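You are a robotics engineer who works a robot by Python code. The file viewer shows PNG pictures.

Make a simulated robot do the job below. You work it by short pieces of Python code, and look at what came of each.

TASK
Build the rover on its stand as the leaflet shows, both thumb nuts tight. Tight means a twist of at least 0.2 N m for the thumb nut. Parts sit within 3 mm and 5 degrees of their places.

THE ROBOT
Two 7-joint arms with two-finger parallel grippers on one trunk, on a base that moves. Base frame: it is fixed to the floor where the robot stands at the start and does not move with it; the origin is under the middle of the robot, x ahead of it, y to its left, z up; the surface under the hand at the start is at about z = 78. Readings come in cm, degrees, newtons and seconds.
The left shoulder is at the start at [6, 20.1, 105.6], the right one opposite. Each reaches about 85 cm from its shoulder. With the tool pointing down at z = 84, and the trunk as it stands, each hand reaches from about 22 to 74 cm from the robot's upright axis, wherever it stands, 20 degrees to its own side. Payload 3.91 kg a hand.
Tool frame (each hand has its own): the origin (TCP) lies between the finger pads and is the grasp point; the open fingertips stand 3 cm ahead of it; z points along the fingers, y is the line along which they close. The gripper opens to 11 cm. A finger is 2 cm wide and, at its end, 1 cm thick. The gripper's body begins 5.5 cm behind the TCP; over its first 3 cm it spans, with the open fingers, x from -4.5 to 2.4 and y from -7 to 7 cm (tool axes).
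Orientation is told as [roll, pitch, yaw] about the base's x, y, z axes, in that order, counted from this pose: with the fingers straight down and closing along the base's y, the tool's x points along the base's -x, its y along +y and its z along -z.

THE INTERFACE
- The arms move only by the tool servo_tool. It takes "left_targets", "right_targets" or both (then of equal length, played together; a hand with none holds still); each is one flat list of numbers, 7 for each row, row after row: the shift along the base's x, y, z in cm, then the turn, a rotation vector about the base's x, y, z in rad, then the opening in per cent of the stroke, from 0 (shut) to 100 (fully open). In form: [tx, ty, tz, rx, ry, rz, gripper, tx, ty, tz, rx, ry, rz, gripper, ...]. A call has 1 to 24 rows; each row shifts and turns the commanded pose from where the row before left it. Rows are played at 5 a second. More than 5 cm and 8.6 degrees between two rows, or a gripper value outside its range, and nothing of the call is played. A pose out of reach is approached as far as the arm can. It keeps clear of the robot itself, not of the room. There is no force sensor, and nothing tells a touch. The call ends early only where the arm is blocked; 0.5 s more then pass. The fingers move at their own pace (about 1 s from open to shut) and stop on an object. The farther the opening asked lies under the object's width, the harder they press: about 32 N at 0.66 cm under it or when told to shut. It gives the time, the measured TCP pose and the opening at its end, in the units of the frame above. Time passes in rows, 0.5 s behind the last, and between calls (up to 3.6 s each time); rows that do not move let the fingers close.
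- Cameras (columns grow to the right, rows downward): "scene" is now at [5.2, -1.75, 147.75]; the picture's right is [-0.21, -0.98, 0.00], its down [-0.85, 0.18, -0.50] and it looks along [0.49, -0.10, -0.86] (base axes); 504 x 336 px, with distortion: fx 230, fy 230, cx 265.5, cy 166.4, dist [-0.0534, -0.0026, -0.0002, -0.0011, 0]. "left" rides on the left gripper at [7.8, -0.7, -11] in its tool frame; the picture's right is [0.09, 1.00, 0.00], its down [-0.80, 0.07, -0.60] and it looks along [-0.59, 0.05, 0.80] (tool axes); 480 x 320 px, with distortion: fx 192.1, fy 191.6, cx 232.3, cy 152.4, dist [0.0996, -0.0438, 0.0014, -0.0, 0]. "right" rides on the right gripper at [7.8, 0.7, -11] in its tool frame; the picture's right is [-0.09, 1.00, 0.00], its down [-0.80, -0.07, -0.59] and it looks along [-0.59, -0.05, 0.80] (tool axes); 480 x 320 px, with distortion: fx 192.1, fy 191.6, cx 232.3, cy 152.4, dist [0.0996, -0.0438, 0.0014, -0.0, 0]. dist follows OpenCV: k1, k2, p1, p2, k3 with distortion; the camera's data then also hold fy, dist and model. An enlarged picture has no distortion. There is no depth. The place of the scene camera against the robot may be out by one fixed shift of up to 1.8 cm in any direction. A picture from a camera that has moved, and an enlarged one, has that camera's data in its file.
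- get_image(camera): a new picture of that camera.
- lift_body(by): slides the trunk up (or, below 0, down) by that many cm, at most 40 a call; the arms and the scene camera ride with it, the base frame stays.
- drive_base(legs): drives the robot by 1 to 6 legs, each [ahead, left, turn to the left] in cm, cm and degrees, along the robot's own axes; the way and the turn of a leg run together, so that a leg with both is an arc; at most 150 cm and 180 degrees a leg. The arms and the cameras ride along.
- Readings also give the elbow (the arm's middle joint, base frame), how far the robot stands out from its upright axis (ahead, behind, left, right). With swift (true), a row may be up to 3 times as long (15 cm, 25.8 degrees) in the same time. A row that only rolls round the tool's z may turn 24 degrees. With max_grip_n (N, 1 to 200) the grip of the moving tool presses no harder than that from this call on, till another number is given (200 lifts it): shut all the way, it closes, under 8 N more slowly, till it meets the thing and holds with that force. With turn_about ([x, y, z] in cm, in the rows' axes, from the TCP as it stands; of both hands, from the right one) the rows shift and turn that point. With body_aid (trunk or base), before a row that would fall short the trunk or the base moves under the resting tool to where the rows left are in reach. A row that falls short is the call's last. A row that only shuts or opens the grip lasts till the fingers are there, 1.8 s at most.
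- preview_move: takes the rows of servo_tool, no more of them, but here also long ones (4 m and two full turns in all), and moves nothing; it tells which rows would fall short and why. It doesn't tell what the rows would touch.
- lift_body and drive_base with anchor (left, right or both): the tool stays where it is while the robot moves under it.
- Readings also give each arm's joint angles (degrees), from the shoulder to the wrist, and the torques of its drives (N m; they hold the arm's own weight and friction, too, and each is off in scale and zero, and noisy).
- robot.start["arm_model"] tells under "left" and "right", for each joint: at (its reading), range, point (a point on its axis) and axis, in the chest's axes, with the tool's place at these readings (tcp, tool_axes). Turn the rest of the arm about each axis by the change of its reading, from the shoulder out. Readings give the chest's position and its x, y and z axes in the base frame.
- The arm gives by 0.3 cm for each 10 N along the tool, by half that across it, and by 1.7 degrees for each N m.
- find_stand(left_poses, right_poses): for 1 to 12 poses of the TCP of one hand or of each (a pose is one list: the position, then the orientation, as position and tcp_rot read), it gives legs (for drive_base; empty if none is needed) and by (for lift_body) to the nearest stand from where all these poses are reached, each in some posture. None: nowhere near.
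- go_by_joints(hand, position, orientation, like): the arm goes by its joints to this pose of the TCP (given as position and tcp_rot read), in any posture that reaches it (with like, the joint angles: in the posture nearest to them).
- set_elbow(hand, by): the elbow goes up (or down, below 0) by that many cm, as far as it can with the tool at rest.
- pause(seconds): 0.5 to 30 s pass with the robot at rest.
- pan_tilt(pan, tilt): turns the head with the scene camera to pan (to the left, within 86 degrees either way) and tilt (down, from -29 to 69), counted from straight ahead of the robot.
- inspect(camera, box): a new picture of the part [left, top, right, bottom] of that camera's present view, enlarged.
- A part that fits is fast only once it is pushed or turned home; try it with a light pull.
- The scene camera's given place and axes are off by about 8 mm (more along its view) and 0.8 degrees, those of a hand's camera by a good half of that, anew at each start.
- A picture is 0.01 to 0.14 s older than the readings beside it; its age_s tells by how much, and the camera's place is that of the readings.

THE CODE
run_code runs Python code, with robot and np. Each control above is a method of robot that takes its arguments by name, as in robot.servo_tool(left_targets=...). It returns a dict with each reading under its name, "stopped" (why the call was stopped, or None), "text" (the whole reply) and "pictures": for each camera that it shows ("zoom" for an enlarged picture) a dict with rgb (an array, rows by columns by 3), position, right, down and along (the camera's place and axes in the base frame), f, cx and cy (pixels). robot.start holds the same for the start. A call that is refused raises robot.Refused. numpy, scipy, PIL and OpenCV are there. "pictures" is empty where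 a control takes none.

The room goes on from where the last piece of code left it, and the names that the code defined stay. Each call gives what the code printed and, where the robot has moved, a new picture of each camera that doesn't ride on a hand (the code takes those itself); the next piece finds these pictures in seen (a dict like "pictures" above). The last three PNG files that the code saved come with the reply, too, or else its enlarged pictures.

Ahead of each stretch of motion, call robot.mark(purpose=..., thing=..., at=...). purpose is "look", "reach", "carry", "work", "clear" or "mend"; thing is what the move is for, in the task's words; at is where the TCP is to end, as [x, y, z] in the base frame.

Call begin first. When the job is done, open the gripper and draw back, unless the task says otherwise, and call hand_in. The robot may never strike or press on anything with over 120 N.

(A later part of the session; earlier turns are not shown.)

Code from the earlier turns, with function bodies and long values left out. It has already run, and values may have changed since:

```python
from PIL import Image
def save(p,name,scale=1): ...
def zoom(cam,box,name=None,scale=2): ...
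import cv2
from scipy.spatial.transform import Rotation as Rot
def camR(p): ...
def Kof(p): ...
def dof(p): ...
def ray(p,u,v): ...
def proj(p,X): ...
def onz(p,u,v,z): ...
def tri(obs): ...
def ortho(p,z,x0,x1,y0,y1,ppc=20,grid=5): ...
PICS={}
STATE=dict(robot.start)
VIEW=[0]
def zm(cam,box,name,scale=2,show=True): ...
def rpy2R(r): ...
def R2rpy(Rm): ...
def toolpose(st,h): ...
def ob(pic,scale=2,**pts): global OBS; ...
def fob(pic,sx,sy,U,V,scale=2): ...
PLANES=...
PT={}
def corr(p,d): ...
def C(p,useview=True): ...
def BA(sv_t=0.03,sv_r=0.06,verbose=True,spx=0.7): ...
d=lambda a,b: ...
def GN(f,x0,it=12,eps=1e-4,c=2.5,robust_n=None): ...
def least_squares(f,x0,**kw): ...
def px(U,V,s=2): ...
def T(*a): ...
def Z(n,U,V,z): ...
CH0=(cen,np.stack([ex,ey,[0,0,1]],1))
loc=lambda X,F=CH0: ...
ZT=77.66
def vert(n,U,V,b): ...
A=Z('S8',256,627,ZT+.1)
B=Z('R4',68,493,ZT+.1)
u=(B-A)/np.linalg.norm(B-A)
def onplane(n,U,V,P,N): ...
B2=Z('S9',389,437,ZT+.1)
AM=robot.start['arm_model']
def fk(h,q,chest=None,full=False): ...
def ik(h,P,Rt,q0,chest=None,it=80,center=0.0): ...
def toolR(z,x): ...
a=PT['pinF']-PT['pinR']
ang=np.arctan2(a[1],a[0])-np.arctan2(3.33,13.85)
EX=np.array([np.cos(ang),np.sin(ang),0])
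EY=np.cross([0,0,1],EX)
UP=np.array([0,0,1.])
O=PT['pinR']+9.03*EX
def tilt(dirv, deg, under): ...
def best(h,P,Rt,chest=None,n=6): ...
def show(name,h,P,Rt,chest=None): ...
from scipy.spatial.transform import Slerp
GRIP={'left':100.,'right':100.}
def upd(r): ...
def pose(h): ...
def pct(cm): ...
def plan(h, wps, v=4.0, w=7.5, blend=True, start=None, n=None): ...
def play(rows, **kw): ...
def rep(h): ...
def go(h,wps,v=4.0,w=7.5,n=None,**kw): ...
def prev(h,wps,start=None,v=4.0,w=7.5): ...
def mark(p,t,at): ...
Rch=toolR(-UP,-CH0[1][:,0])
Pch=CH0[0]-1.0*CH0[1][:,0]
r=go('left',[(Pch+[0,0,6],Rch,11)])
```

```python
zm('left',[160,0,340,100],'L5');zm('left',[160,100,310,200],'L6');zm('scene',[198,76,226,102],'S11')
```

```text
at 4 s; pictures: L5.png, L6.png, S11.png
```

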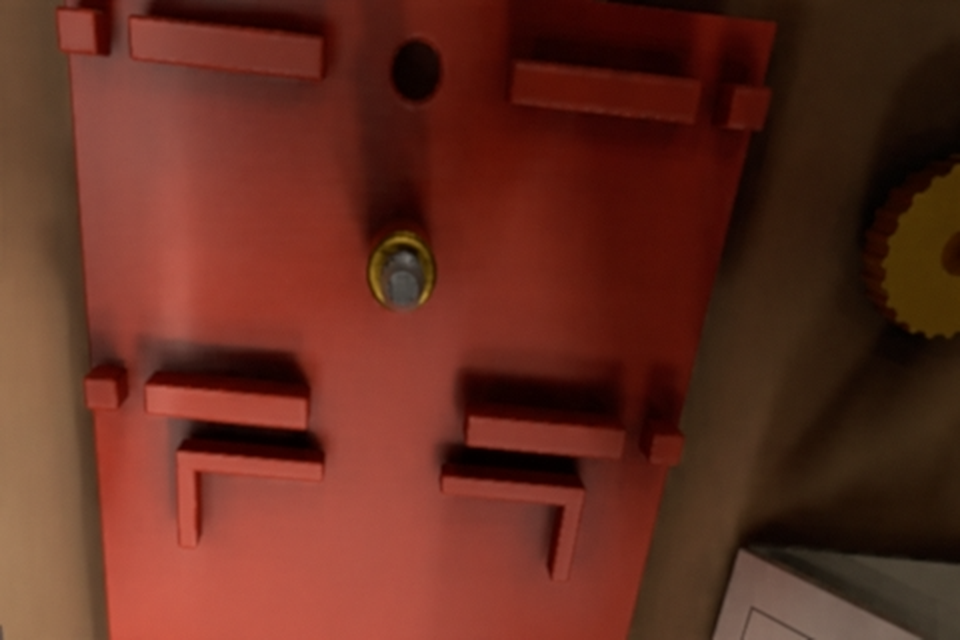

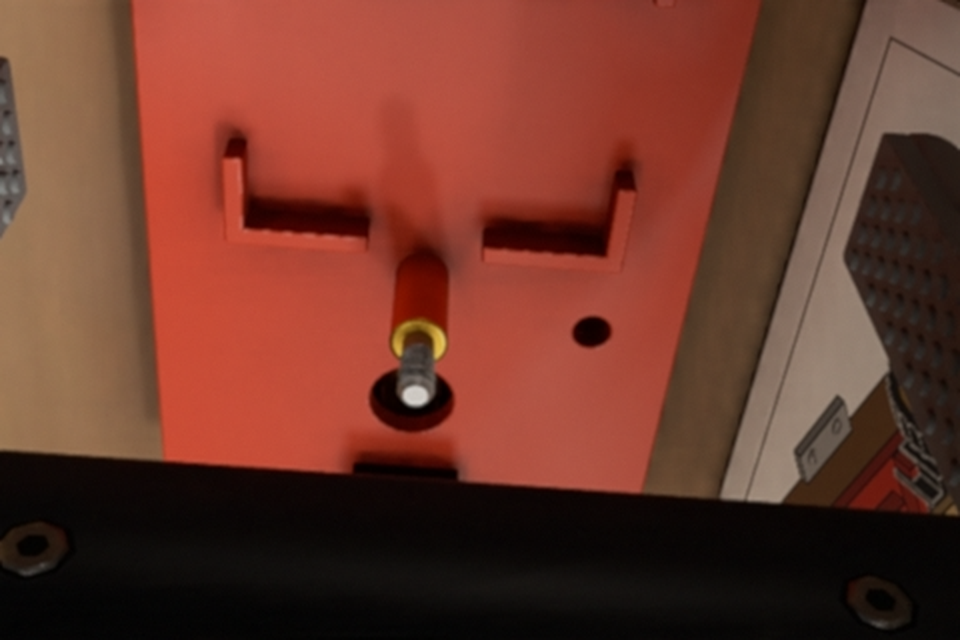

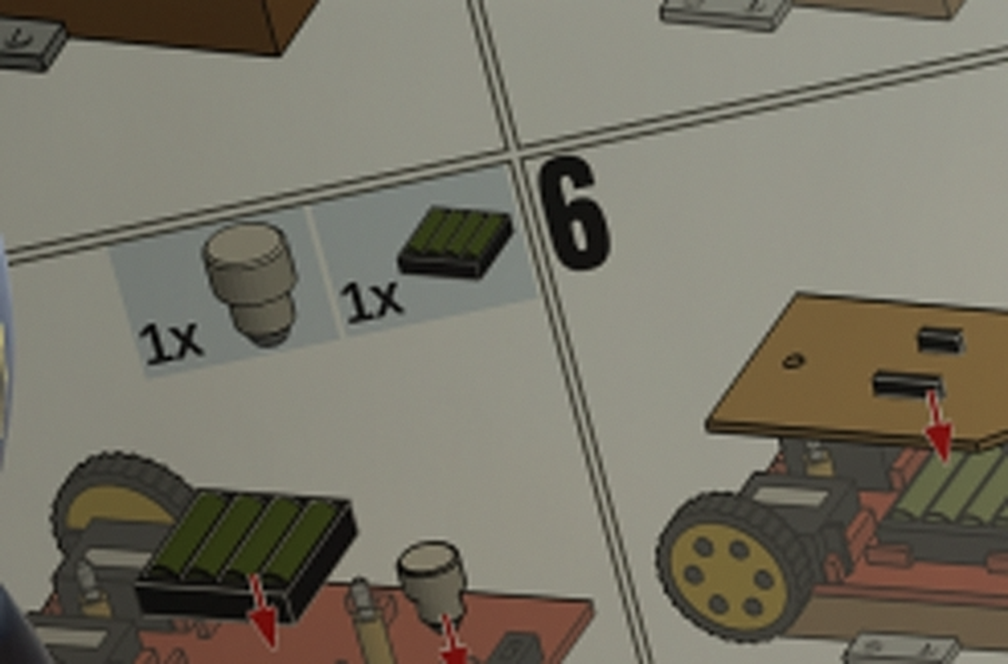

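```python
ob('L5',ch_hR=(416,70),ch_RL=(776,22),ch_sR=(403,291),bkRR=(178,450),bkRL=(584,490),lf0=(741,549),fr_in_f=(307,429),rr_in_f=(321,79),fr_out_f=(146,412),rr_out_f=(131,58))
ob('L6',ch_hF=(592,331),ch_sF=(414,395),ch_c=(412,399))
ob('L4',nutA=(803,116))
ob('L3',bkRR=(319,149),bkRL=(293,482),fr_in_f=(341,263),rr_in_f=(570,264),fr_out_f=(351,126),rr_out_f=(594,126),lf0=(214,588),ch_hR=(560,314),ch_RR=(657,58),ch_RL=(568,530),ch_sR=(483,374))
ob('S6',bkRR=(549,417),bkRL=(501,151),fr_in_f=(502,333),rr_in_f=(279,388),fr_out_f=(521,436),rr_out_f=(295,494),lf0=(567,56),ch_hR=(274,360),ch_hF=(894,81),ch_sR=(333,242),ch_sF=(845,118),ch_RL=(202,185),ch_RR=(253,573),nutA=(302,26))
PLANES.append(['fr_in_f','rr_in_f','fr_out_f','rr_out_f'])
nm=BA(verbose=2)
def chframe(tag=''):
    cen=np.mean([PT[k+tag] for k in('ch_FL','ch_FR','ch_RL','ch_RR')],0)
    ex=PT['ch_FL']+PT['ch_FR']-PT['ch_RL']-PT['ch_RR'];ex[2]=0;ex/=np.linalg.norm(ex)
    return cen,np.stack([ex,np.cross([0,0,1],ex),[0,0,1]],1)
CH0=chframe();print(CH0[0],np.degrees(np.arctan2(CH0[1][1,0],CH0[1][0,0])))
for k in['ch_FL','ch_RR','ch_hR','ch_hF','ch_c','ch_sR','ch_sF','bkRR','bkRL','fr_in_f','rr_in_f','fr_out_f','rr_out_f']:print(k,loc(PT[k],CH0))
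print(PT['pinR'],PT['pinF'],PT['st_RR'],PT['lf0'])
```

```text
scene [-1.276 -0.573  0.816 -1.056 -0.15  -0.466] sd [0.145 0.192 0.159 0.152 0.12  0.114]
left [ 0.25   0.291 -0.192  0.232  0.106 -0.22 ] sd [0.042 0.06  0.112 0.125 0.117 0.104]
right [ 0.048 -0.171 -0.687  0.147 -0.071 -0.058] sd [0.041 0.065 0.121 0.138 0.105 0.101]
fing [0.95  3.029 0.048] rms 0.4988737315193094
big [('R4', 'dk_MR', (np.float64(0.0), np.float64(1.8)))]
('left', 0) [-0.019 -0.013  0.02   0.021 -0.029 -0.014]
('left', 1) [ 0.004 -0.004 -0.023  0.01   0.008  0.009]
('right', 0) [ 0.     0.001 -0.009  0.001 -0.003 -0.007]
('scene', 0) [-0.001 -0.001  0.    -0.009 -0.001 -0.004]
[53.742 11.46  79.722] -84.55299327636453
ch_FL [9.961 4.961 0.006]
ch_RR [-9.969 -4.95   0.004]
ch_hR [-8.97  -0.008  0.034]
ch_hF [4.797 3.303 0.012]
ch_c [ 6.778 -0.004  0.008]
ch_sR [-6.65  -0.014  3.547]
ch_sF [ 3.786 -0.017  3.552]
bkRR [-3.554 -3.457  0.675]
bkRL [-3.555  3.428  0.737]
fr_in_f [-4.148 -1.315  0.899]
rr_in_f [-8.741 -1.317  0.904]
fr_out_f [-4.139 -3.918  0.891]
rr_out_f [-8.734 -3.919  0.892]
[36.874 -0.684 81.067] [ 41.495 -14.074  81.064] [32.694 -0.134 80.193] [60.63  14.259 78.424]
at 4 s; pictures: none, as the robot has not moved
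```

```python
Rch=toolR(-UP,-CH0[1][:,0]);Pch=CH0[0]-1.0*CH0[1][:,0];Pch[2]=81.5
r=go('left',[(Pch,Rch,11)],v=2.5)
zm('left',[40,0,440,200],'L7')
```

```text
left t 5.5 [53.68, 12.46, 81.35] [0.2, 0.1, -84.6] gap 11.0 q [-1.6, 57.5, 8.6, 84.3, -38.5, 47.6, -49.5] tq [-6.84, -17.01, 2.71, -3.7, -0.09, -0.11, 0.11] chest [0.25, 0.06, 105.57]
   err [-0.033 -0.004  0.15 ] [-0.118  0.19   0.047]
at 6 s; pictures: scene, L7.png
```

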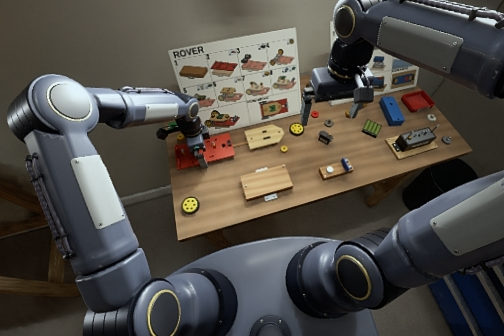

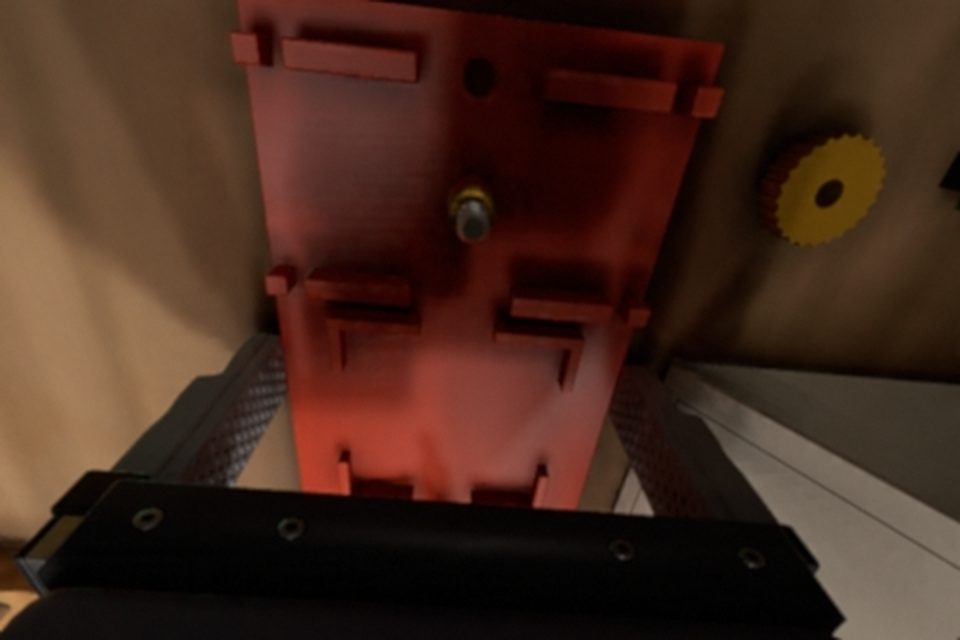

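```python
from scipy.ndimage import map_coordinates, gaussian_filter
class Model:
    def __init__(s): s.boxes=[];s.cyls=[];s.P=[];s.T=[];s.sil=[];s.step=.12
    def seg(s,a,b,m=.06):
        a=np.array(a,float);b=np.array(b,float);L=np.linalg.norm(b-a);t=(b-a)/L
        if L<2.2*m: return
        for x in np.linspace(m,L-m,max(1,int(L/s.step))): s.P.append(a+t*x);s.T.append(t)
    def box(s,lo,hi,edges='all'):
        lo,hi=np.minimum(lo,hi).astype(float),np.maximum(lo,hi).astype(float);s.boxes.append((lo,hi));B=[lo,hi]
        if not edges: return
        for ax in range(3):
            o=[i for i in range(3) if i!=ax]
            for i in(0,1):
                for j in(0,1):
                    a=np.zeros(3);a[o[0]]=B[i][o[0]];a[o[1]]=B[j][o[1]];b=a.copy();a[ax]=lo[ax];b[ax]=hi[ax]
                    if edges=='top' and not(ax!=2 and a[2]==hi[2]): continue
                    if edges=='nobottom' and ax!=2 and a[2]==lo[2]: continue
                    s.seg(a,b)
    def circ(s,c,r,ax=2,n=None):
        e=np.eye(3);u,v=e[(ax+1)%3],e[(ax+2)%3]
        for a in np.linspace(0,2*np.pi,n or max(16,int(2*np.pi*r/s.step*1.5)),endpoint=False):
            s.P.append(np.array(c,float)+r*(u*np.cos(a)+v*np.sin(a)));s.T.append(-u*np.sin(a)+v*np.cos(a))
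    def cyl(s,c,r,a0,a1,ax=2,sil=True,ends=(0,1)):
        c=np.array(c,float);s.cyls.append((c,r,min(a0,a1),max(a0,a1),ax))
        for k in ends:
            cc=c.copy();cc[ax]=(a0,a1)[k];s.circ(cc,r,ax)
        if sil: s.sil.append((c,r,min(a0,a1),max(a0,a1),ax))
    def samples(s,o):
        P=list(s.P);Tn=list(s.T)
        for c,r,a0,a1,ax in s.sil:
            e=np.eye(3)[ax];v=o-c;v[ax]=0;D=np.linalg.norm(v)
            if D<1.5*r: continue
            v/=D;w=np.cross(e,v);ca=r/D;sa=np.sqrt(1-ca*ca)
            for sg in(1,-1):
                for x in np.linspace(a0+.05,a1-.05,max(1,int((a1-a0)/s.step))):
                    p=c+r*(v*ca+sg*w*sa);p[ax]=x;P.append(p);Tn.append(e)
        return np.array(P).reshape(-1,3),np.array(Tn).reshape(-1,3)
    def hides(s,o,P,eps=.015):
        D=P-o;L=np.linalg.norm(D,axis=1);hid=np.zeros(len(P),bool);Ds=np.where(np.abs(D)<1e-9,1e-9,D)
        for lo,hi in s.boxes:
            t1=(lo+eps-o)/Ds;t2=(hi-eps-o)/Ds;a=np.minimum(t1,t2).max(1);b=np.maximum(t1,t2).min(1)
            hid|=(a<b)&(a<1)&(b>0)
        for c,r,a0,a1,ax in s.cyls:
            k=[i for i in range(3) if i!=ax];d2=D[:,k];o2=(o-c)[k];A=(d2**2).sum(1)+1e-12;Bq=d2@o2;Cq=o2@o2-(r-eps)**2;disc=Bq**2-A*Cq
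            sq=np.sqrt(np.maximum(disc,0));t1=(a0+eps-o[ax])/Ds[:,ax];t2=(a1-eps-o[ax])/Ds[:,ax]
            a=np.maximum((-Bq-sq)/A,np.minimum(t1,t2));b=np.minimum((-Bq+sq)/A,np.maximum(t1,t2))
            hid|=(disc>0)&(a<b)&(a<1)&(b>0)
        return hid
def handmodel(gap,own):
    m=Model();g=gap/2
    for sg in(1,-1):
        m.box([-1.1,sg*(g+.03),-0.2],[1.1,sg*(g+1.15),3.05],None);m.box([-1.25,sg*(g+.03),-5.6],[1.25,sg*(g+1.8),0.2],None)
    m.box([-4.5,-6.5,-11.5],[2.45,6.5,-5.4],None);m.cyl([0,0,0],4.8,-24,-11,sil=False,ends=())
    if not own: m.box([5.5,-2.7,-14],[10.5,2.7,-9],None)
    return m
def occl(p,extra=()):
    L=list(extra)
    for h in('left','right'):
        L.append((handmodel(p['state'][h+'_finger_gap'],p['cam']==h),toolpose(p['state'],h)))
    return L
def visible(p,m,F,extra=()):
    q=C(p);o=q['position'];ol=F[1].T@(o-F[0]);P,Tn=m.samples(ol);ok=~m.hides(ol,P);W=F[0]+P@F[1].T
    for mm,FF in occl(p,extra): ok&=~mm.hides(FF[1].T@(o-FF[0]),(W-FF[0])@FF[1])
    uv=proj(q,W);H,Wd=p['rgb'].shape[:2];ok&=(uv[:,0]>3)&(uv[:,0]<Wd-4)&(uv[:,1]>3)&(uv[:,1]<H-4)&((W-o)@q['along']>1)
    if 'mask' in p:
        ii=np.clip(uv.round().astype(int),0,[Wd-1,H-1]);ok&=p['mask'][ii[:,1],ii[:,0]]
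    return P[ok],Tn[ok]
def search(p,m,F,rng,extra=(),thr=2.0):
    P,Tn=visible(p,m,F,extra)
    if len(P)==0: return P,np.zeros((0,2)),np.zeros((0,2)),np.zeros(0)
    q=C(p);W=F[0]+P@F[1].T;uv=proj(q,W);t=proj(q,W+.02*Tn@F[1].T)-uv;t/=np.linalg.norm(t,axis=1)[:,None]+1e-12;n=np.stack([-t[:,1],t[:,0]],1)
    if 'sm' not in p: p['sm']=gaussian_filter(np.sqrt(p['rgb'].astype(np.float32)+8)*16,(.7,.7,0))
    ss=np.arange(-rng-1,rng+1.01,.25);prof=0
    for k in(-1.5,0,1.5):
        xy=uv[:,None]+n[:,None]*ss[None,:,None]+t[:,None]*k
        prof=prof+np.stack([map_coordinates(p['sm'][...,c],[xy[...,1],xy[...,0]],order=1,mode='nearest') for c in range(3)],-1)/3
    g=np.linalg.norm(prof[:,4:]-prof[:,:-4],axis=2);s2=ss[2:-2]
    pk=np.zeros_like(g,bool);pk[:,1:-1]=(g[:,1:-1]>=g[:,:-2])&(g[:,1:-1]>g[:,2:])
    sc=np.sqrt(g)*pk*np.exp(-.5*(s2/(rng*.8))**2);j=np.clip(sc.argmax(1),1,len(s2)-2);i=np.arange(len(j));gm=g[i,j]
    den=g[i,j-1]-2*gm+g[i,j+1];off=s2[j]+.25*np.clip(.5*(g[i,j-1]-g[i,j+1])/np.where(np.abs(den)<1e-6,-1,den),-1,1)
    ok=(sc.max(1)>0)&(gm>thr)
    return P[ok],(uv+n*off[:,None])[ok],n[ok],np.clip(gm[ok]/10,.2,1)
def mv(F,x): return F[0]+F[1]@x[:3],F[1]@Rot.from_rotvec(np.radians(x[3:6])).as_matrix()
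def fit(names,m,F,sig=(1,1,1,10,10,10),rngs=(8,6,4,3,2.5,2.5),extra=(),verbose=True):
    # sig: prior sd in the object's own axes (cm, deg); small = held fixed
    ps=[PICS[n] for n in names];x=np.zeros(6);sig=np.array(sig,float)
    for rg in rngs:
        S=[search(p,m,mv(F,x),rg,extra) for p in ps];qs=[C(p) for p in ps]
        def f(x):
            G=mv(F,x);return np.concatenate([(((proj(q,G[0]+P@G[1].T)-uv)*n).sum(1)*np.sqrt(w)/1.5) for q,(P,uv,n,w) in zip(qs,S) if len(P)]+[x/sig])
        N=sum(len(s[0]) for s in S);s=GN(f,x,it=5,c=max(.5,rg/6),robust_n=N);x=s.x
    G=mv(F,x)
    if verbose: print('fit',names,'n',N,'med px',round(float(np.median(np.abs(s.r[:N]))*1.5),2),'moved',x,'sd',np.sqrt(np.diag(np.linalg.inv(s.jac.T@s.jac))))
    return G
def overlay(name,items,out=None,scale=2,gain=1.0):
    p=PICS[name];im=cv2.resize(np.clip(p['rgb']*float(gain),0,255).astype(np.uint8),None,fx=scale,fy=scale,interpolation=cv2.INTER_CUBIC)
    cols=[(0,255,255),(0,255,0),(255,0,255),(255,255,0)]
    for k,(m,F) in enumerate(items):
        P,_=visible(p,m,F,[it for j,it in enumerate(items) if j!=k])
        if len(P)==0: continue
        for u,v in (proj(C(p),F[0]+P@F[1].T)+.5)*scale-.5: cv2.circle(im,(int(round(u*4)),int(round(v*4))),3,cols[k%4],-1,cv2.LINE_AA,2)
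    Image.fromarray(im).save((out or name)+'.png')
def mkchassis():
    m=Model();m.box([-10,-5,-.4],[10,5,0],'top')
    for c,r in[((-9.0,0),.35),((4.81,3.32),.35),((6.8,0),.79)]: m.circ([*c,0],r)
    for sg in(1,-1):
        for x0,x1 in[(-9.2,-8.77),(-4.58,-4.15)]:
            m.box([x0,sg*1.33,0],[x1,sg*3.94,.9],'top');m.box([x0,sg*4.38,0],[x1,sg*4.85,.9],'top')
        for xo,xi,xe in[(-3.57,-3.25,-1.85),(3.0,2.68,1.33)]:
            m.box([xo,sg*1.0,0],[xi,sg*3.47,.7],None);m.box([xo,sg*3.16,0],[xe,sg*3.47,.7],None)
            pl=[(xo,1.0),(xo,3.47),(xe,3.47),(xe,3.16),(xi,3.16),(xi,1.0),(xo,1.0)]
            for a,b in zip(pl[:-1],pl[1:]): m.seg([a[0],sg*a[1],.7],[b[0],sg*b[1],.7])
    for x in(-6.67,3.8):
        m.cyl([x,0,0],.45,0,2.3,ends=(1,));m.cyl([x,0,0],.27,2.3,3.5,ends=())
    m.box([8.6,-1.08,0],[9.75,1.08,1.0],'top')
    return m
MCH=mkchassis()
zm('left',[150,0,345,130],'L8',show=False);zm('left',[150,90,315,200],'L9',show=False)
for nn in(['L1'],['L3'],['R2'],['S1'],['L5','L6'],['L8','L9']):
    F=fit(nn,MCH,CH0);print('   ',F[0],Rot.from_matrix(F[1]).as_euler('xyz',degrees=True))
overlay('L8',[(MCH,F)],gain=1.6);overlay('L9',[(MCH,F)],gain=1.3);overlay('S1',[(MCH,fit(['S1'],MCH,CH0))])
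```

```text
fit ['L1'] n 1334 med px 0.4 moved [-0.004  0.041 -0.102  0.007  0.096  0.112] sd [0.004 0.006 0.016 0.132 0.102 0.043]
    [53.782 11.468 79.62 ] [  0.008   0.096 -84.441]
fit ['L3'] n 824 med px 0.42 moved [-0.022  0.068 -0.159  0.073  0.148  0.05 ] sd [0.008 0.012 0.038 0.166 0.145 0.054]
    [53.807 11.488 79.563] [  0.073   0.148 -84.503]
fit ['R2'] n 1189 med px 0.28 moved [-0.109  0.098 -0.142 -0.031  0.082  0.129] sd [0.035 0.029 0.045 0.089 0.088 0.059]
    [53.828 11.578 79.58 ] [ -0.031   0.082 -84.424]
fit ['S1'] n 1334 med px 0.21 moved [-0.037  0.089 -0.095 -0.124 -0.155 -0.046] sd [0.006 0.025 0.034 0.09  0.1   0.067]
    [53.827 11.505 79.627] [ -0.124  -0.155 -84.599]
fit ['L5', 'L6'] n 1113 med px 0.49 moved [ 0.024 -0.01  -0.086  0.034 -0.283 -0.043] sd [0.003 0.002 0.008 0.087 0.074 0.022]
    [53.733 11.436 79.637] [  0.034  -0.283 -84.596]
fit ['L8', 'L9'] n 841 med px 0.56 moved [ 0.2    0.029 -0.047 -0.496  0.031 -0.117] sd [0.004 0.003 0.009 0.071 0.116 0.032]
    [53.789 11.264 79.676] [ -0.496   0.03  -84.67 ]
fit ['S1'] n 1334 med px 0.21 moved [-0.037  0.089 -0.095 -0.124 -0.155 -0.046] sd [0.006 0.025 0.034 0.09  0.1   0.067]
at 6 s; pictures: L8.png, L9.png, S1.png
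```

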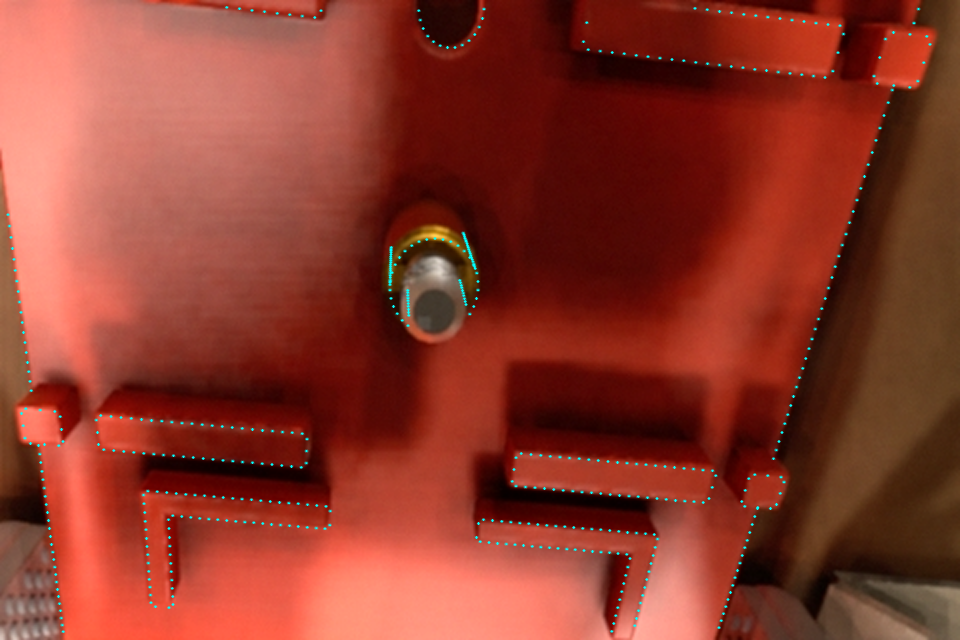

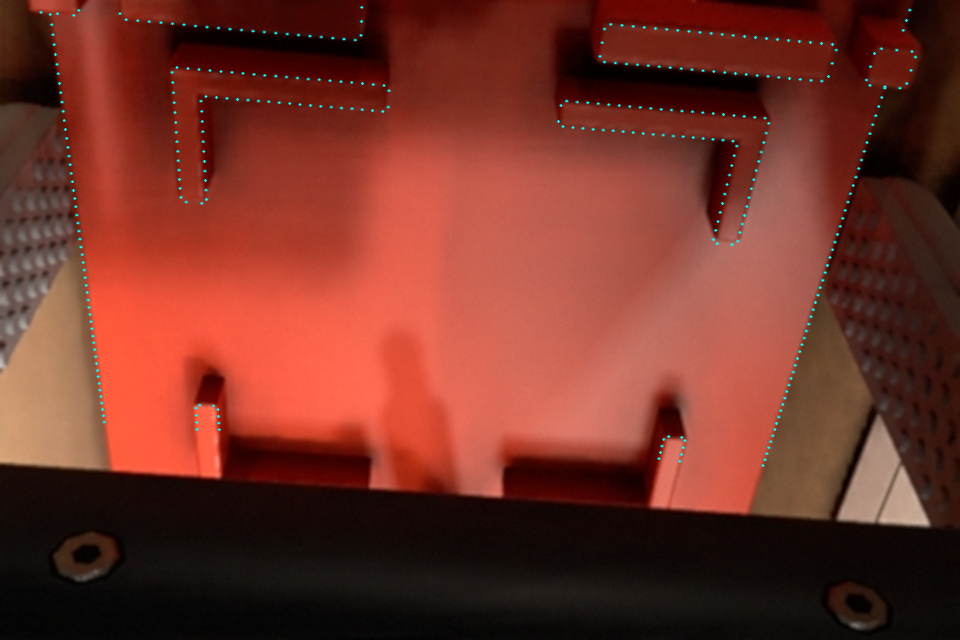

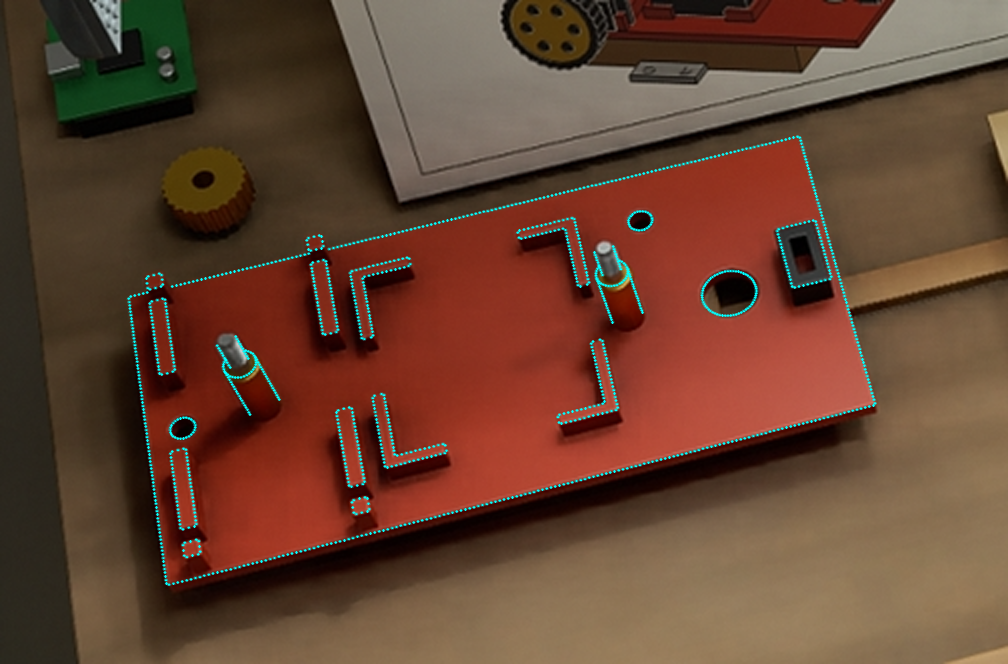

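```python
def grip(h,cm,**kw):
    r=play({h:np.array([np.r_[np.zeros(6),pct(cm)]])},**kw);rep(h);return r
grip('left',0)
dv=np.array([.98,-.2,0]);Rs2=tilt(dv,55,False);print(R2rpy(Rs2))
Ppre=np.array([72.5,-33.4,80.5])-Rs2[:,2]*9+[0,0,3.5];print(Ppre)
Rmid=rpy2R([0,0,90]);
r=prev('right',[([50,-30,101],rpy2R([0,20,85])),(Ppre,Rs2)])
print({k:v for k,v in r.items() if k not in('pictures',)})
show('pre','right',Ppre,Rs2)
```

```text
left t 6.7 [53.67, 12.44, 81.37] [0.1, 0.2, -84.6] gap 9.93 q [-1.7, 57.6, 8.7, 84.2, -38.5, 47.8, -49.5] tq [-6.75, -16.98, 2.77, -4.42, -0.05, 0.06, 0.13] chest [0.25, 0.06, 105.57]
[  0.     55.    168.465]
[ 65.277 -31.926  89.162]
every row is in reach
{'stopped': None, 'text': 'every row is in reach', 'every row is in reach': ''}
pre right [ 65.3 -31.9  89.2] [  0.  55. 168.]
     [  31.   50.   27.   95. -144.   32.  -67.] elbow [ 28. -40. 121.]
     [ -29.   72.  -68.   95.  -36.  -33. -110.] elbow [ 34.  -9. 121.]
     [-27.  68. -63.  95. 146.  30.  63.] elbow [ 34. -11. 122.]
     [ 31.  50.  27.  95.  36. -32. 113.] elbow [ 28. -40. 121.]
at 7 s; pictures: scene
```

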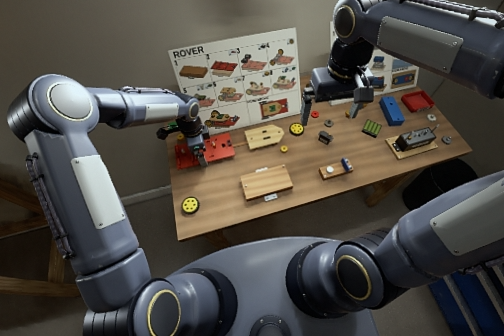

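```python
def leafgap(X): return (61.4+(14.5-X[1])*.091+(X[2]-77.7)*.577-X[0])*.866
HP=np.array([[x,y,z] for x in(-1,1) for y in(-6.5,6.5) for z in(3,)]+[[x,y,z] for x in(-4.5,2.4) for y in(-7,7) for z in(-5.5,-11)]+[[x,y,z] for x in(5.5,10.5) for y in(-3,3) for z in(-9,-14)],float)
def jpath(h,q1,n=8):
    q0=np.array(STATE[h+'_joint angles'])
    for s in np.linspace(0,1,n+1):
        p,Rm,pts,_=fk(h,q0+(np.array(q1)-q0)*s,full=True);W=p+HP@Rm.T
        print(round(s,2),np.round(p,1),np.round(R2rpy(Rm)),'minz',W[:,2].min().round(1),'leaf',round(min(leafgap(w) for w in W),1),'ymax',W[:,1].max().round(1),'elbow',pts[3].round())
q1=[31,50,27,95,-144,32,-67]
jpath('right',q1)
```

```text
0.0 [ 38.4 -22.3 108.9] [0. 0. 0.] minz 105.9 leaf 35.6 ymax -15.3 elbow [ 10. -31. 137.]
0.12 [ 42.7 -26.6 106.6] [-13.  -2.  16.] minz 102.1 leaf 31.1 ymax -16.5 elbow [ 13. -31. 137.]
0.25 [ 47.  -30.2 104.7] [-24.   2.  33.] minz 99.2 leaf 25.7 ymax -18.4 elbow [ 16. -31. 136.]
0.38 [ 51.4 -32.8 102.9] [-32.  11.  50.] minz 96.8 leaf 20.3 ymax -21.0 elbow [ 19. -32. 134.]
0.5 [ 55.5 -34.3 100.9] [-36.  22.  67.] minz 94.7 leaf 15.1 ymax -24.2 elbow [ 22. -33. 133.]
0.62 [ 59.2 -34.8  98.6] [-36.  33.  86.] minz 92.8 leaf 10.3 ymax -23.9 elbow [ 24. -35. 130.]
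0.75 [ 62.2 -34.4  95.8] [-30.  43. 109.] minz 90.9 leaf 6.3 ymax -22.6 elbow [ 26. -36. 128.]
0.88 [ 64.3 -33.2  92.8] [-19.  51. 136.] minz 88.9 leaf 3.4 ymax -22.1 elbow [ 27. -38. 125.]
1.0 [ 65.5 -31.6  89.5] [ -1.  55. 167.] minz 86.9 leaf 1.4 ymax -22.4 elbow [ 28. -40. 121.]
at 7 s; pictures: none, as the robot has not moved
```

```python
def gj(h,P,Rm,like=None):
    kw=dict(hand=h,position=[float(x) for x in P],orientation=[float(x) for x in R2rpy(Rm)])
    if like is not None: kw['like']=[float(x) for x in like]
    r=upd(robot.go_by_joints(**kw));rep(h);return r
Ppre=np.array([72.5,-33.4,80.5])-Rs2[:,2]*12+[0,0,3.5]
q1,e=ik('right',Ppre,Rs2,q1);print(q1,e)
mark('reach','far servo',Ppre)
r=gj('right',Ppre,Rs2,q1);rep('left')
zm('right',[0,0,480,320],'R7');zm('right',[170,100,300,187],'R8')
```

```text
[  32.234   45.647   27.848  101.326 -144.187   34.015  -65.715] 0.0006493538480783176
right t 10.6 [62.78, -31.5, 90.87] [0.2, 54.9, 168.5] gap 10.99 q [31.8, 45.1, 27.5, 101.8, -144.0, 34.2, -65.4] tq [-5.7, -11.5, 6.46, -3.2, -0.31, 0.46, -0.02] chest [0.24, -0.07, 105.52]
left t 10.6 [53.67, 12.42, 81.38] [0.1, 0.2, -84.6] gap 9.93 q [-1.7, 57.4, 8.7, 84.3, -38.4, 47.8, -49.5] tq [-6.19, -17.07, 3.11, -4.12, 0.05, -0.03, 0.04] chest [0.24, -0.07, 105.52]
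at 11 s; pictures: scene, R7.png, R8.png
```

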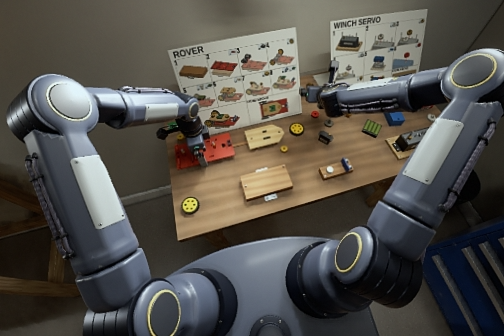

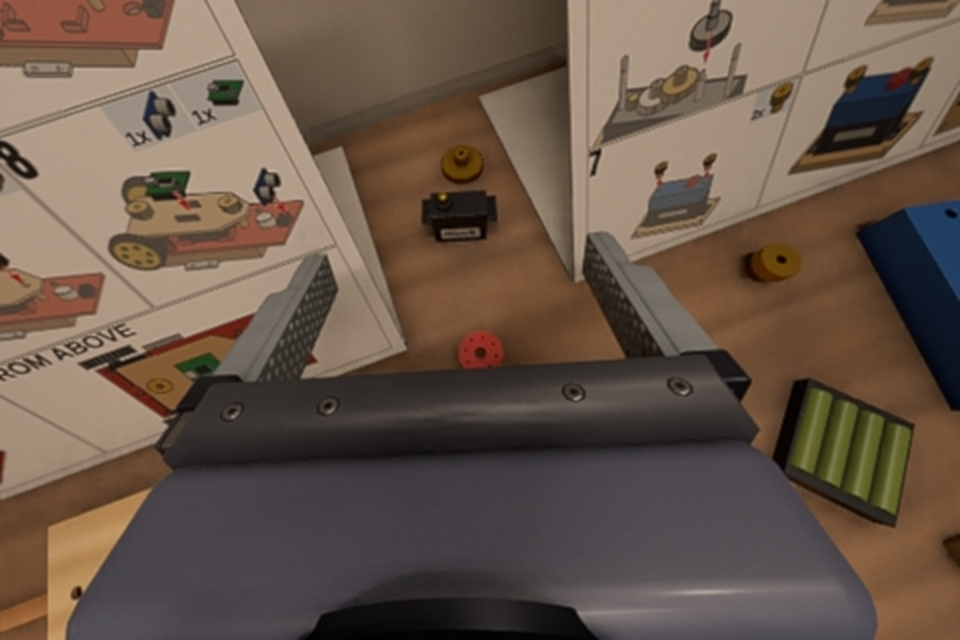

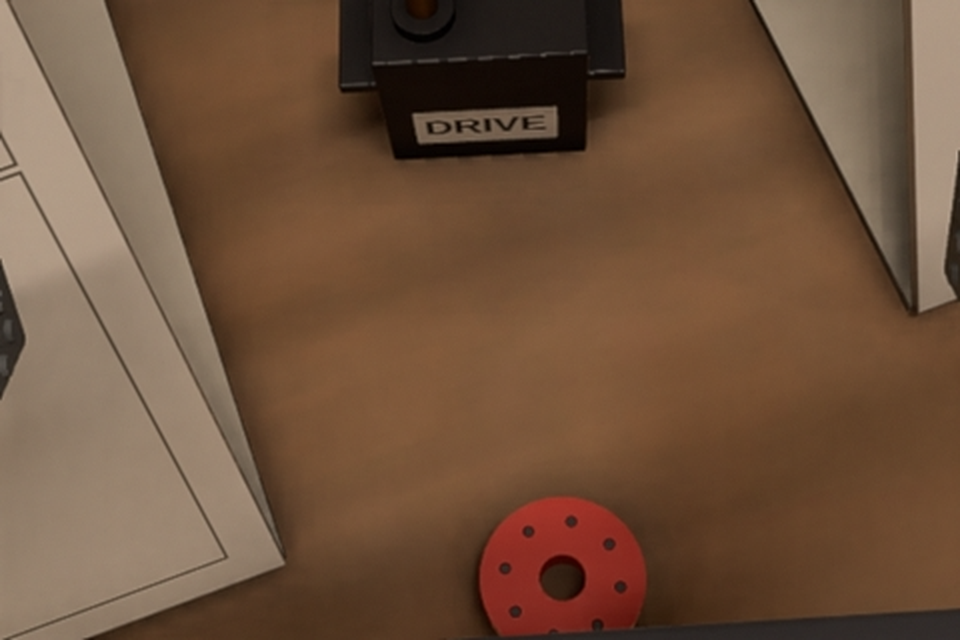

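```python
def zat(cam,P,size,name,show=True):
    # enlarged picture round a world point; size = half-width in cm
    base=dict(robot.get_image(camera=cam)['pictures'][cam]);base['cam']=cam;base['view']=VIEW[0]
    q=C(base);uv=proj(q,P)[0];dist=np.linalg.norm(np.array(P)-q['position']);dep=(np.array(P)-q['position'])@q['along']
    hw=max(size*base['f']/dep,25);hh=hw/1.5;H,W=base['rgb'].shape[:2]
    box=[max(0,uv[0]-hw),max(0,uv[1]-hh),min(W,uv[0]+hw),min(H,uv[1]+hh)]
    return zm(cam,box,name,show=show)
def inv(F): return -F[1].T@F[0],F[1].T
def mul(A,B): return A[0]+A[1]@B[0],A[1]@B[1]
def pf(F,s=''): print(s,np.round(F[0],3),np.round(Rot.from_matrix(F[1]).as_euler('xyz',degrees=True),2))
a=PT['pinF']-PT['pinR'];ang=np.arctan2(a[1],a[0])-np.arctan2(3.32,13.81)
ST0=(PT['pinR']+9.0*np.array([np.cos(ang),np.sin(ang),0])+[0,0,PT['st_RR'][2]+.4-PT['pinR'][2]],Rot.from_euler('z',ang).as_matrix());pf(ST0)
for k in['st_RR','st_RL','st_FR','st_FL','pinR','pinF','pl_nR','pl_nF','pl_fR','pl_fF']:print(k,loc(PT[k],ST0))
zm('left',[120,0,375,170],'L10',show=False)
Fh=fit(['L10'],MCH,F);pf(Fh,'held');pf(mul(inv(pose('left')),Fh),'in tool')
zm('scene',[165,122,245,176],'S12');zm('scene',[230,155,305,205],'S13',show=False)
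F2=fit(['S12'],MCH,Fh);pf(F2,'scene')
overlay('S12',[(MCH,F2)]);overlay('L10',[(MCH,Fh)],gain=1.5)
```

```text
[37.74  -9.642 80.593] [  0.     0.   -84.48]
st_RR [-9.95  -4.108 -0.4  ]
st_RL [-9.965  4.137 -0.408]
st_FR [ 5.507 -4.123 -0.403]
st_FL [ 5.514  4.14  -0.4  ]
pinR [-9.    -0.     0.474]
pinF [4.773 3.311 0.471]
pl_nR [-4.211 -5.762 -2.362]
pl_nF [-0.252 -5.769 -2.367]
pl_fR [-4.185  5.752 -2.355]
pl_fF [-0.23   5.742 -2.361]
fit ['L10'] n 561 med px 0.43 moved [-0.006  0.052 -0.042 -0.164 -0.133 -0.121] sd [0.005 0.005 0.014 0.101 0.156 0.048]
held [53.84  11.275 79.634] [ -0.66  -0.1  -84.79]
in tool [-1.162  0.058  1.742] [ 179.24    0.3  -179.81]
fit ['S12'] n 964 med px 0.23 moved [-0.195  0.058  0.016  0.479 -0.12   0.117] sd [0.006 0.026 0.035 0.111 0.105 0.073]
scene [53.88  11.474 79.648] [ -0.18  -0.22 -84.67]
at 11 s; pictures: S12.png, L10.png
```

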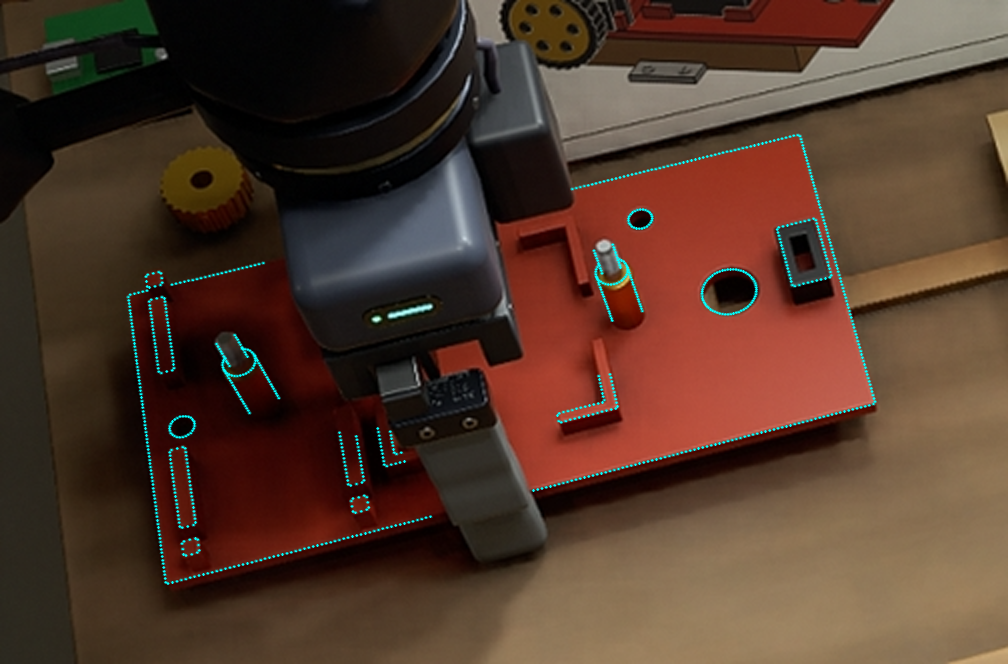

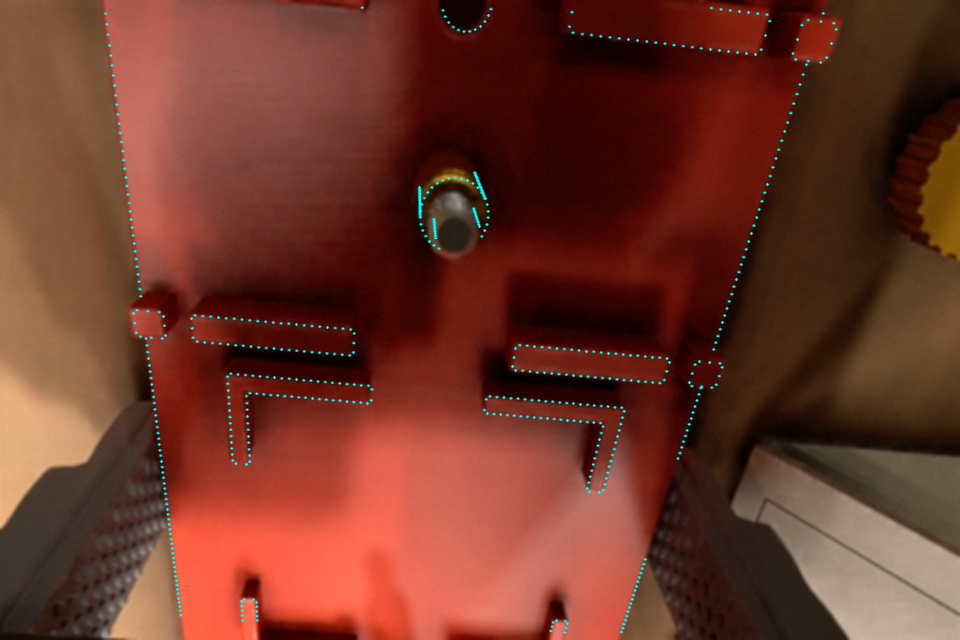

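```python
def mkstand():
    m=Model();m.box([-10,-4.15,-2.6],[5.53,4.15,-.4],'nobottom')
    for c in[(-9,0),(4.81,3.32)]: m.cyl([*c,0],.28,-.4,.3,ends=());m.circ([*c,.48],.16)
    for sg in(1,-1): m.box([-4.23,sg*4.15,-2.6],[-.24,sg*5.79,-2.37],'top')
    return m
MST=mkstand()
Fs_s=fit(['S13'],MST,ST0,sig=(1,1,1,.05,.05,5));pf(Fs_s,'stand now')
pf(fit(['S2','R1'],MST,ST0,sig=(1,1,1,.05,.05,5)),'stand v0')
Fc=fit(['S12'],MCH,F2,sig=(1,1,1,10,10,5));
Fc=(F2[0],Rot.from_euler('z',-84.67,degrees=True).as_matrix())
G_ch=mul(inv(pose('left')),Fc);pf(G_ch,'grip')
Tgt=mul(Fs_s,inv(G_ch));print(Tgt[0],R2rpy(Tgt[1]))
p0,_=pose('left')
mark('carry','chassis',Tgt[0])
r=go('left',[(p0+[0,0,3],None),(p0+[-2,-1.5,5.5],None),(Tgt[0]+[1.5,2,4.5],Tgt[1]),(Tgt[0]+[0,0,2.0],Tgt[1])],v=3.2)
zm('scene',[225,145,315,205],'S14');zm('left',[120,0,375,170],'L11')
```

```text
fit ['S13'] n 638 med px 0.29 moved [-0.012  0.021 -0.018  0.007  0.016  0.079] sd [0.007 0.017 0.038 0.047 0.049 0.052]
stand now [37.76  -9.629 80.575] [  0.01   0.02 -84.4 ]
fit ['S2', 'R1'] n 1282 med px 0.39 moved [ 0.002  0.017 -0.037  0.004 -0.003  0.069] sd [0.004 0.004 0.011 0.044 0.045 0.033]
stand v0 [37.757 -9.643 80.556] [  0.    -0.   -84.41]
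fit ['S12'] n 964 med px 0.23 moved [-0.  0. -0.  0.  0.  0.] sd [0.006 0.026 0.035 0.111 0.105 0.073]
grip [-0.968  0.117  1.728] [ 179.9     0.2  -179.93]
[37.545 -8.684 82.307] [  0.107   0.216 -84.329]
left t 14.2 [37.65, -8.59, 84.17] [-0.1, 0.0, -84.1] gap 9.93 q [-32.9, 58.2, 9.8, 98.5, -36.1, 43.0, -14.2] tq [-4.65, -16.04, 2.65, -4.1, 0.01, -0.06, 0.05] chest [0.26, -0.25, 105.55]
   err [-0.105 -0.094  0.137] [ 0.236 -0.185 -0.229]
at 14 s; pictures: scene, S14.png, L11.png
```

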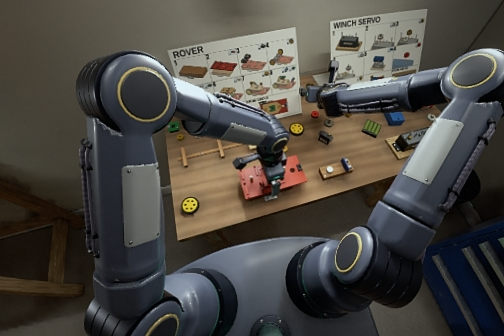

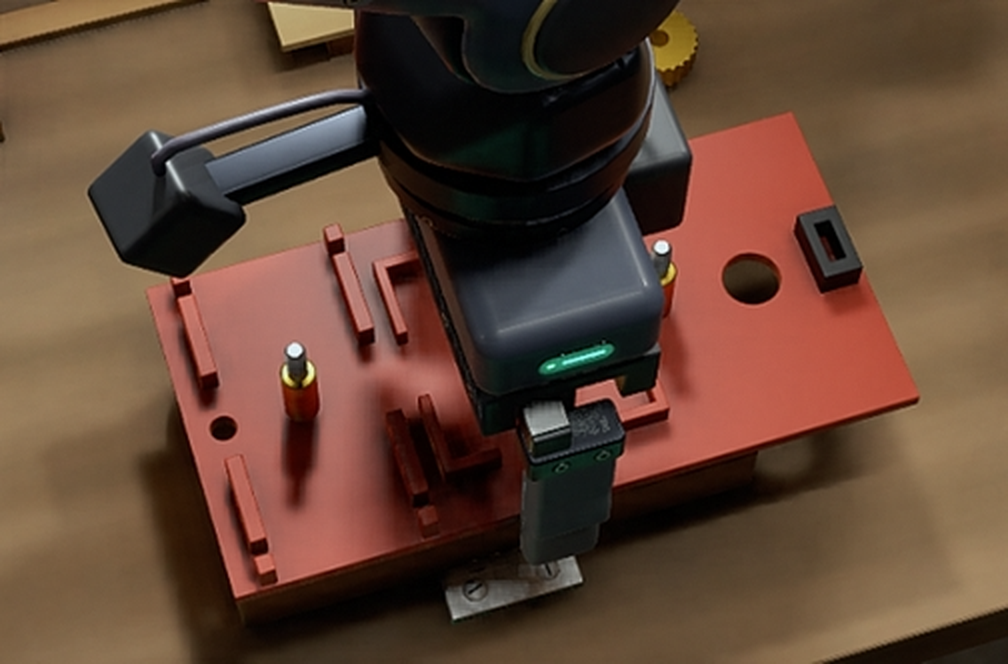

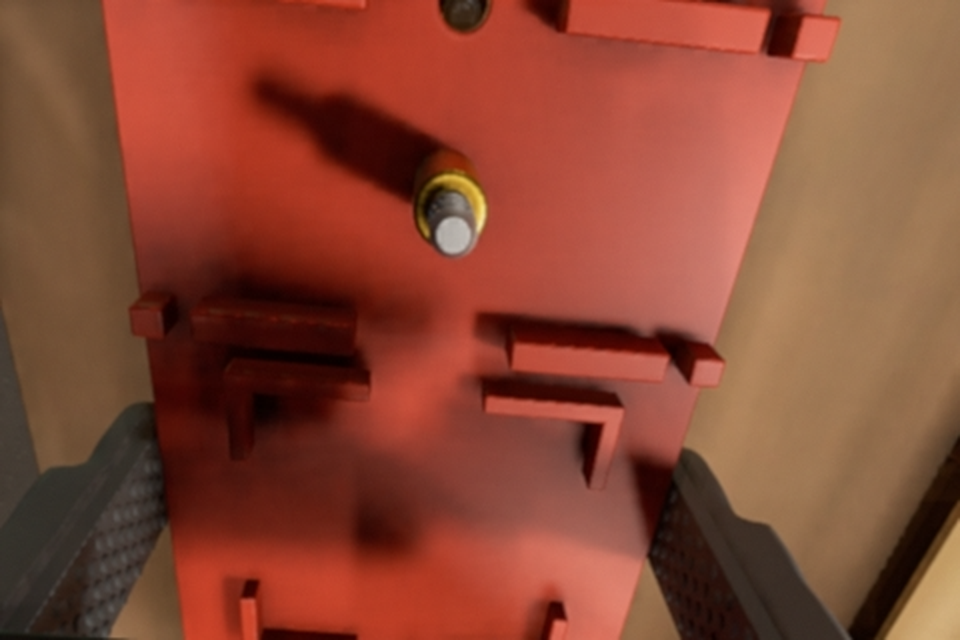

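```python
Fc=mul(pose('left'),G_ch);pf(Fc,'pred')
Fc2=fit(['S14'],MCH,Fc,sig=(1,1,.05,.3,.3,5));pf(Fc2,'scene')
Fc3=fit(['S14'],MCH,Fc);pf(Fc3,'scene free')
Fs2=fit(['S14'],MST,Fs_s,sig=(1,1,.02,.02,.02,.1),extra=[(MCH,Fc2)],rngs=(4,3,2.5,2.5));pf(Fs2,'stand')
pf(mul(inv(Fs2),Fc2),'rel');pf(mul(inv(Fs_s),Fc2),'rel old')
overlay('S14',[(MCH,Fc2),(MST,Fs2)])
zm('left',[212,0,272,40],'L12');save(PICS['L12'],'L12.png',2)
```

```text
pred [37.863 -9.541 82.441] [ -0.2   -0.2  -84.17]
fit ['S14'] n 769 med px 0.29 moved [-0.099  0.032  0.009 -0.38  -0.342 -0.036] sd [0.007 0.018 0.036 0.175 0.13  0.064]
scene [37.885 -9.439 82.45 ] [ -0.58  -0.54 -84.2 ]
fit ['S14'] n 768 med px 0.29 moved [-0.098  0.027  0.005 -0.665 -0.449 -0.069] sd [0.009 0.026 0.055 0.213 0.17  0.076]
scene free [37.88  -9.441 82.446] [ -0.86  -0.65 -84.23]
fit ['S14'] n 140 med px 0.18 moved [ 0.012  0.047  0.     0.    -0.    -0.018] sd [0.016 0.013 0.02  0.02  0.02  0.087]
stand [37.808 -9.636 80.575] [  0.01   0.02 -84.42]
rel [-0.189  0.096  1.875] [-0.59 -0.56  0.21]
rel old [-0.177  0.143  1.875] [-0.59 -0.56  0.2 ]
at 14 s; pictures: S14.png, L12.png
```

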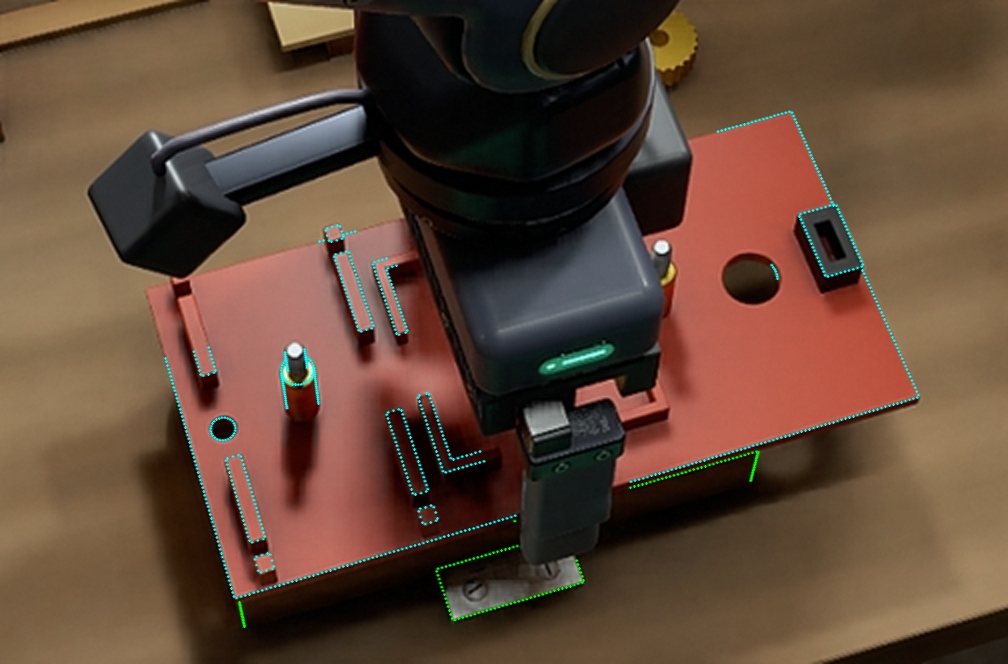

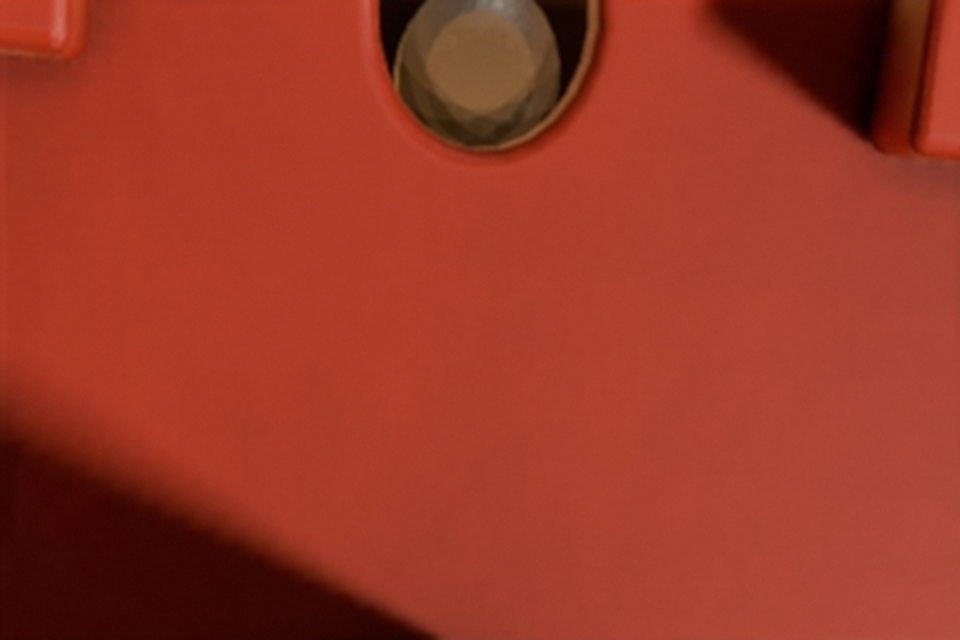

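```python
def nudge(h,dp,dr=(0,0,0),n=2,g=None,**kw):
    gp=GRIP[h] if g is None else pct(g)
    rows=np.array([np.r_[np.array(dp,float)/n,np.radians(dr)/n,gp]]*n)
    p0,R0_=pose(h);r=play({h:rows},**kw);rep(h);p1,R1_=pose(h)
    print('   moved',p1-p0,np.degrees(Rot.from_matrix(R1_@R0_.T).as_rotvec()));return r
ST=Fs2;EX,EY=ST[1][:,0],ST[1][:,1]
nudge('left',EX*.17-EY*.08-UP*.85,np.array([0,0,-.2])+EX*.3+EY*.3,n=2)
zm('scene',[225,145,315,205],'S15',show=False)
Fc=mul(pose('left'),mul(inv(toolpose(PICS['S14']['state'],'left')),Fc2));pf(mul(inv(ST),Fc),'pred')
Fc4=fit(['S15'],MCH,Fc,sig=(1,1,.05,.3,.3,5));pf(mul(inv(ST),Fc4),'rel')
zm('left',[212,0,272,40],'L13')
```

```text
left t 14.9 [37.42, -8.63, 83.3] [0.4, 0.5, -84.1] gap 9.93 q [-33.8, 59.4, 8.9, 98.4, -36.8, 42.0, -13.1] tq [-5.26, -15.92, 2.43, -3.95, -0.05, -0.11, 0.13] chest [0.26, -0.25, 105.54]
   moved [-0.23 -0.04 -0.87] [ 0.549 -0.446 -0.002]
pred [-0.186 -0.122  0.999] [-0.09 -0.06  0.21]
fit ['S15'] n 750 med px 0.29 moved [ 0.131  0.159  0.027 -0.1   -0.125  0.013] sd [0.007 0.018 0.037 0.183 0.133 0.064]
rel [-0.056  0.038  1.026] [-0.19 -0.18  0.22]
at 15 s; pictures: scene, L13.png
```

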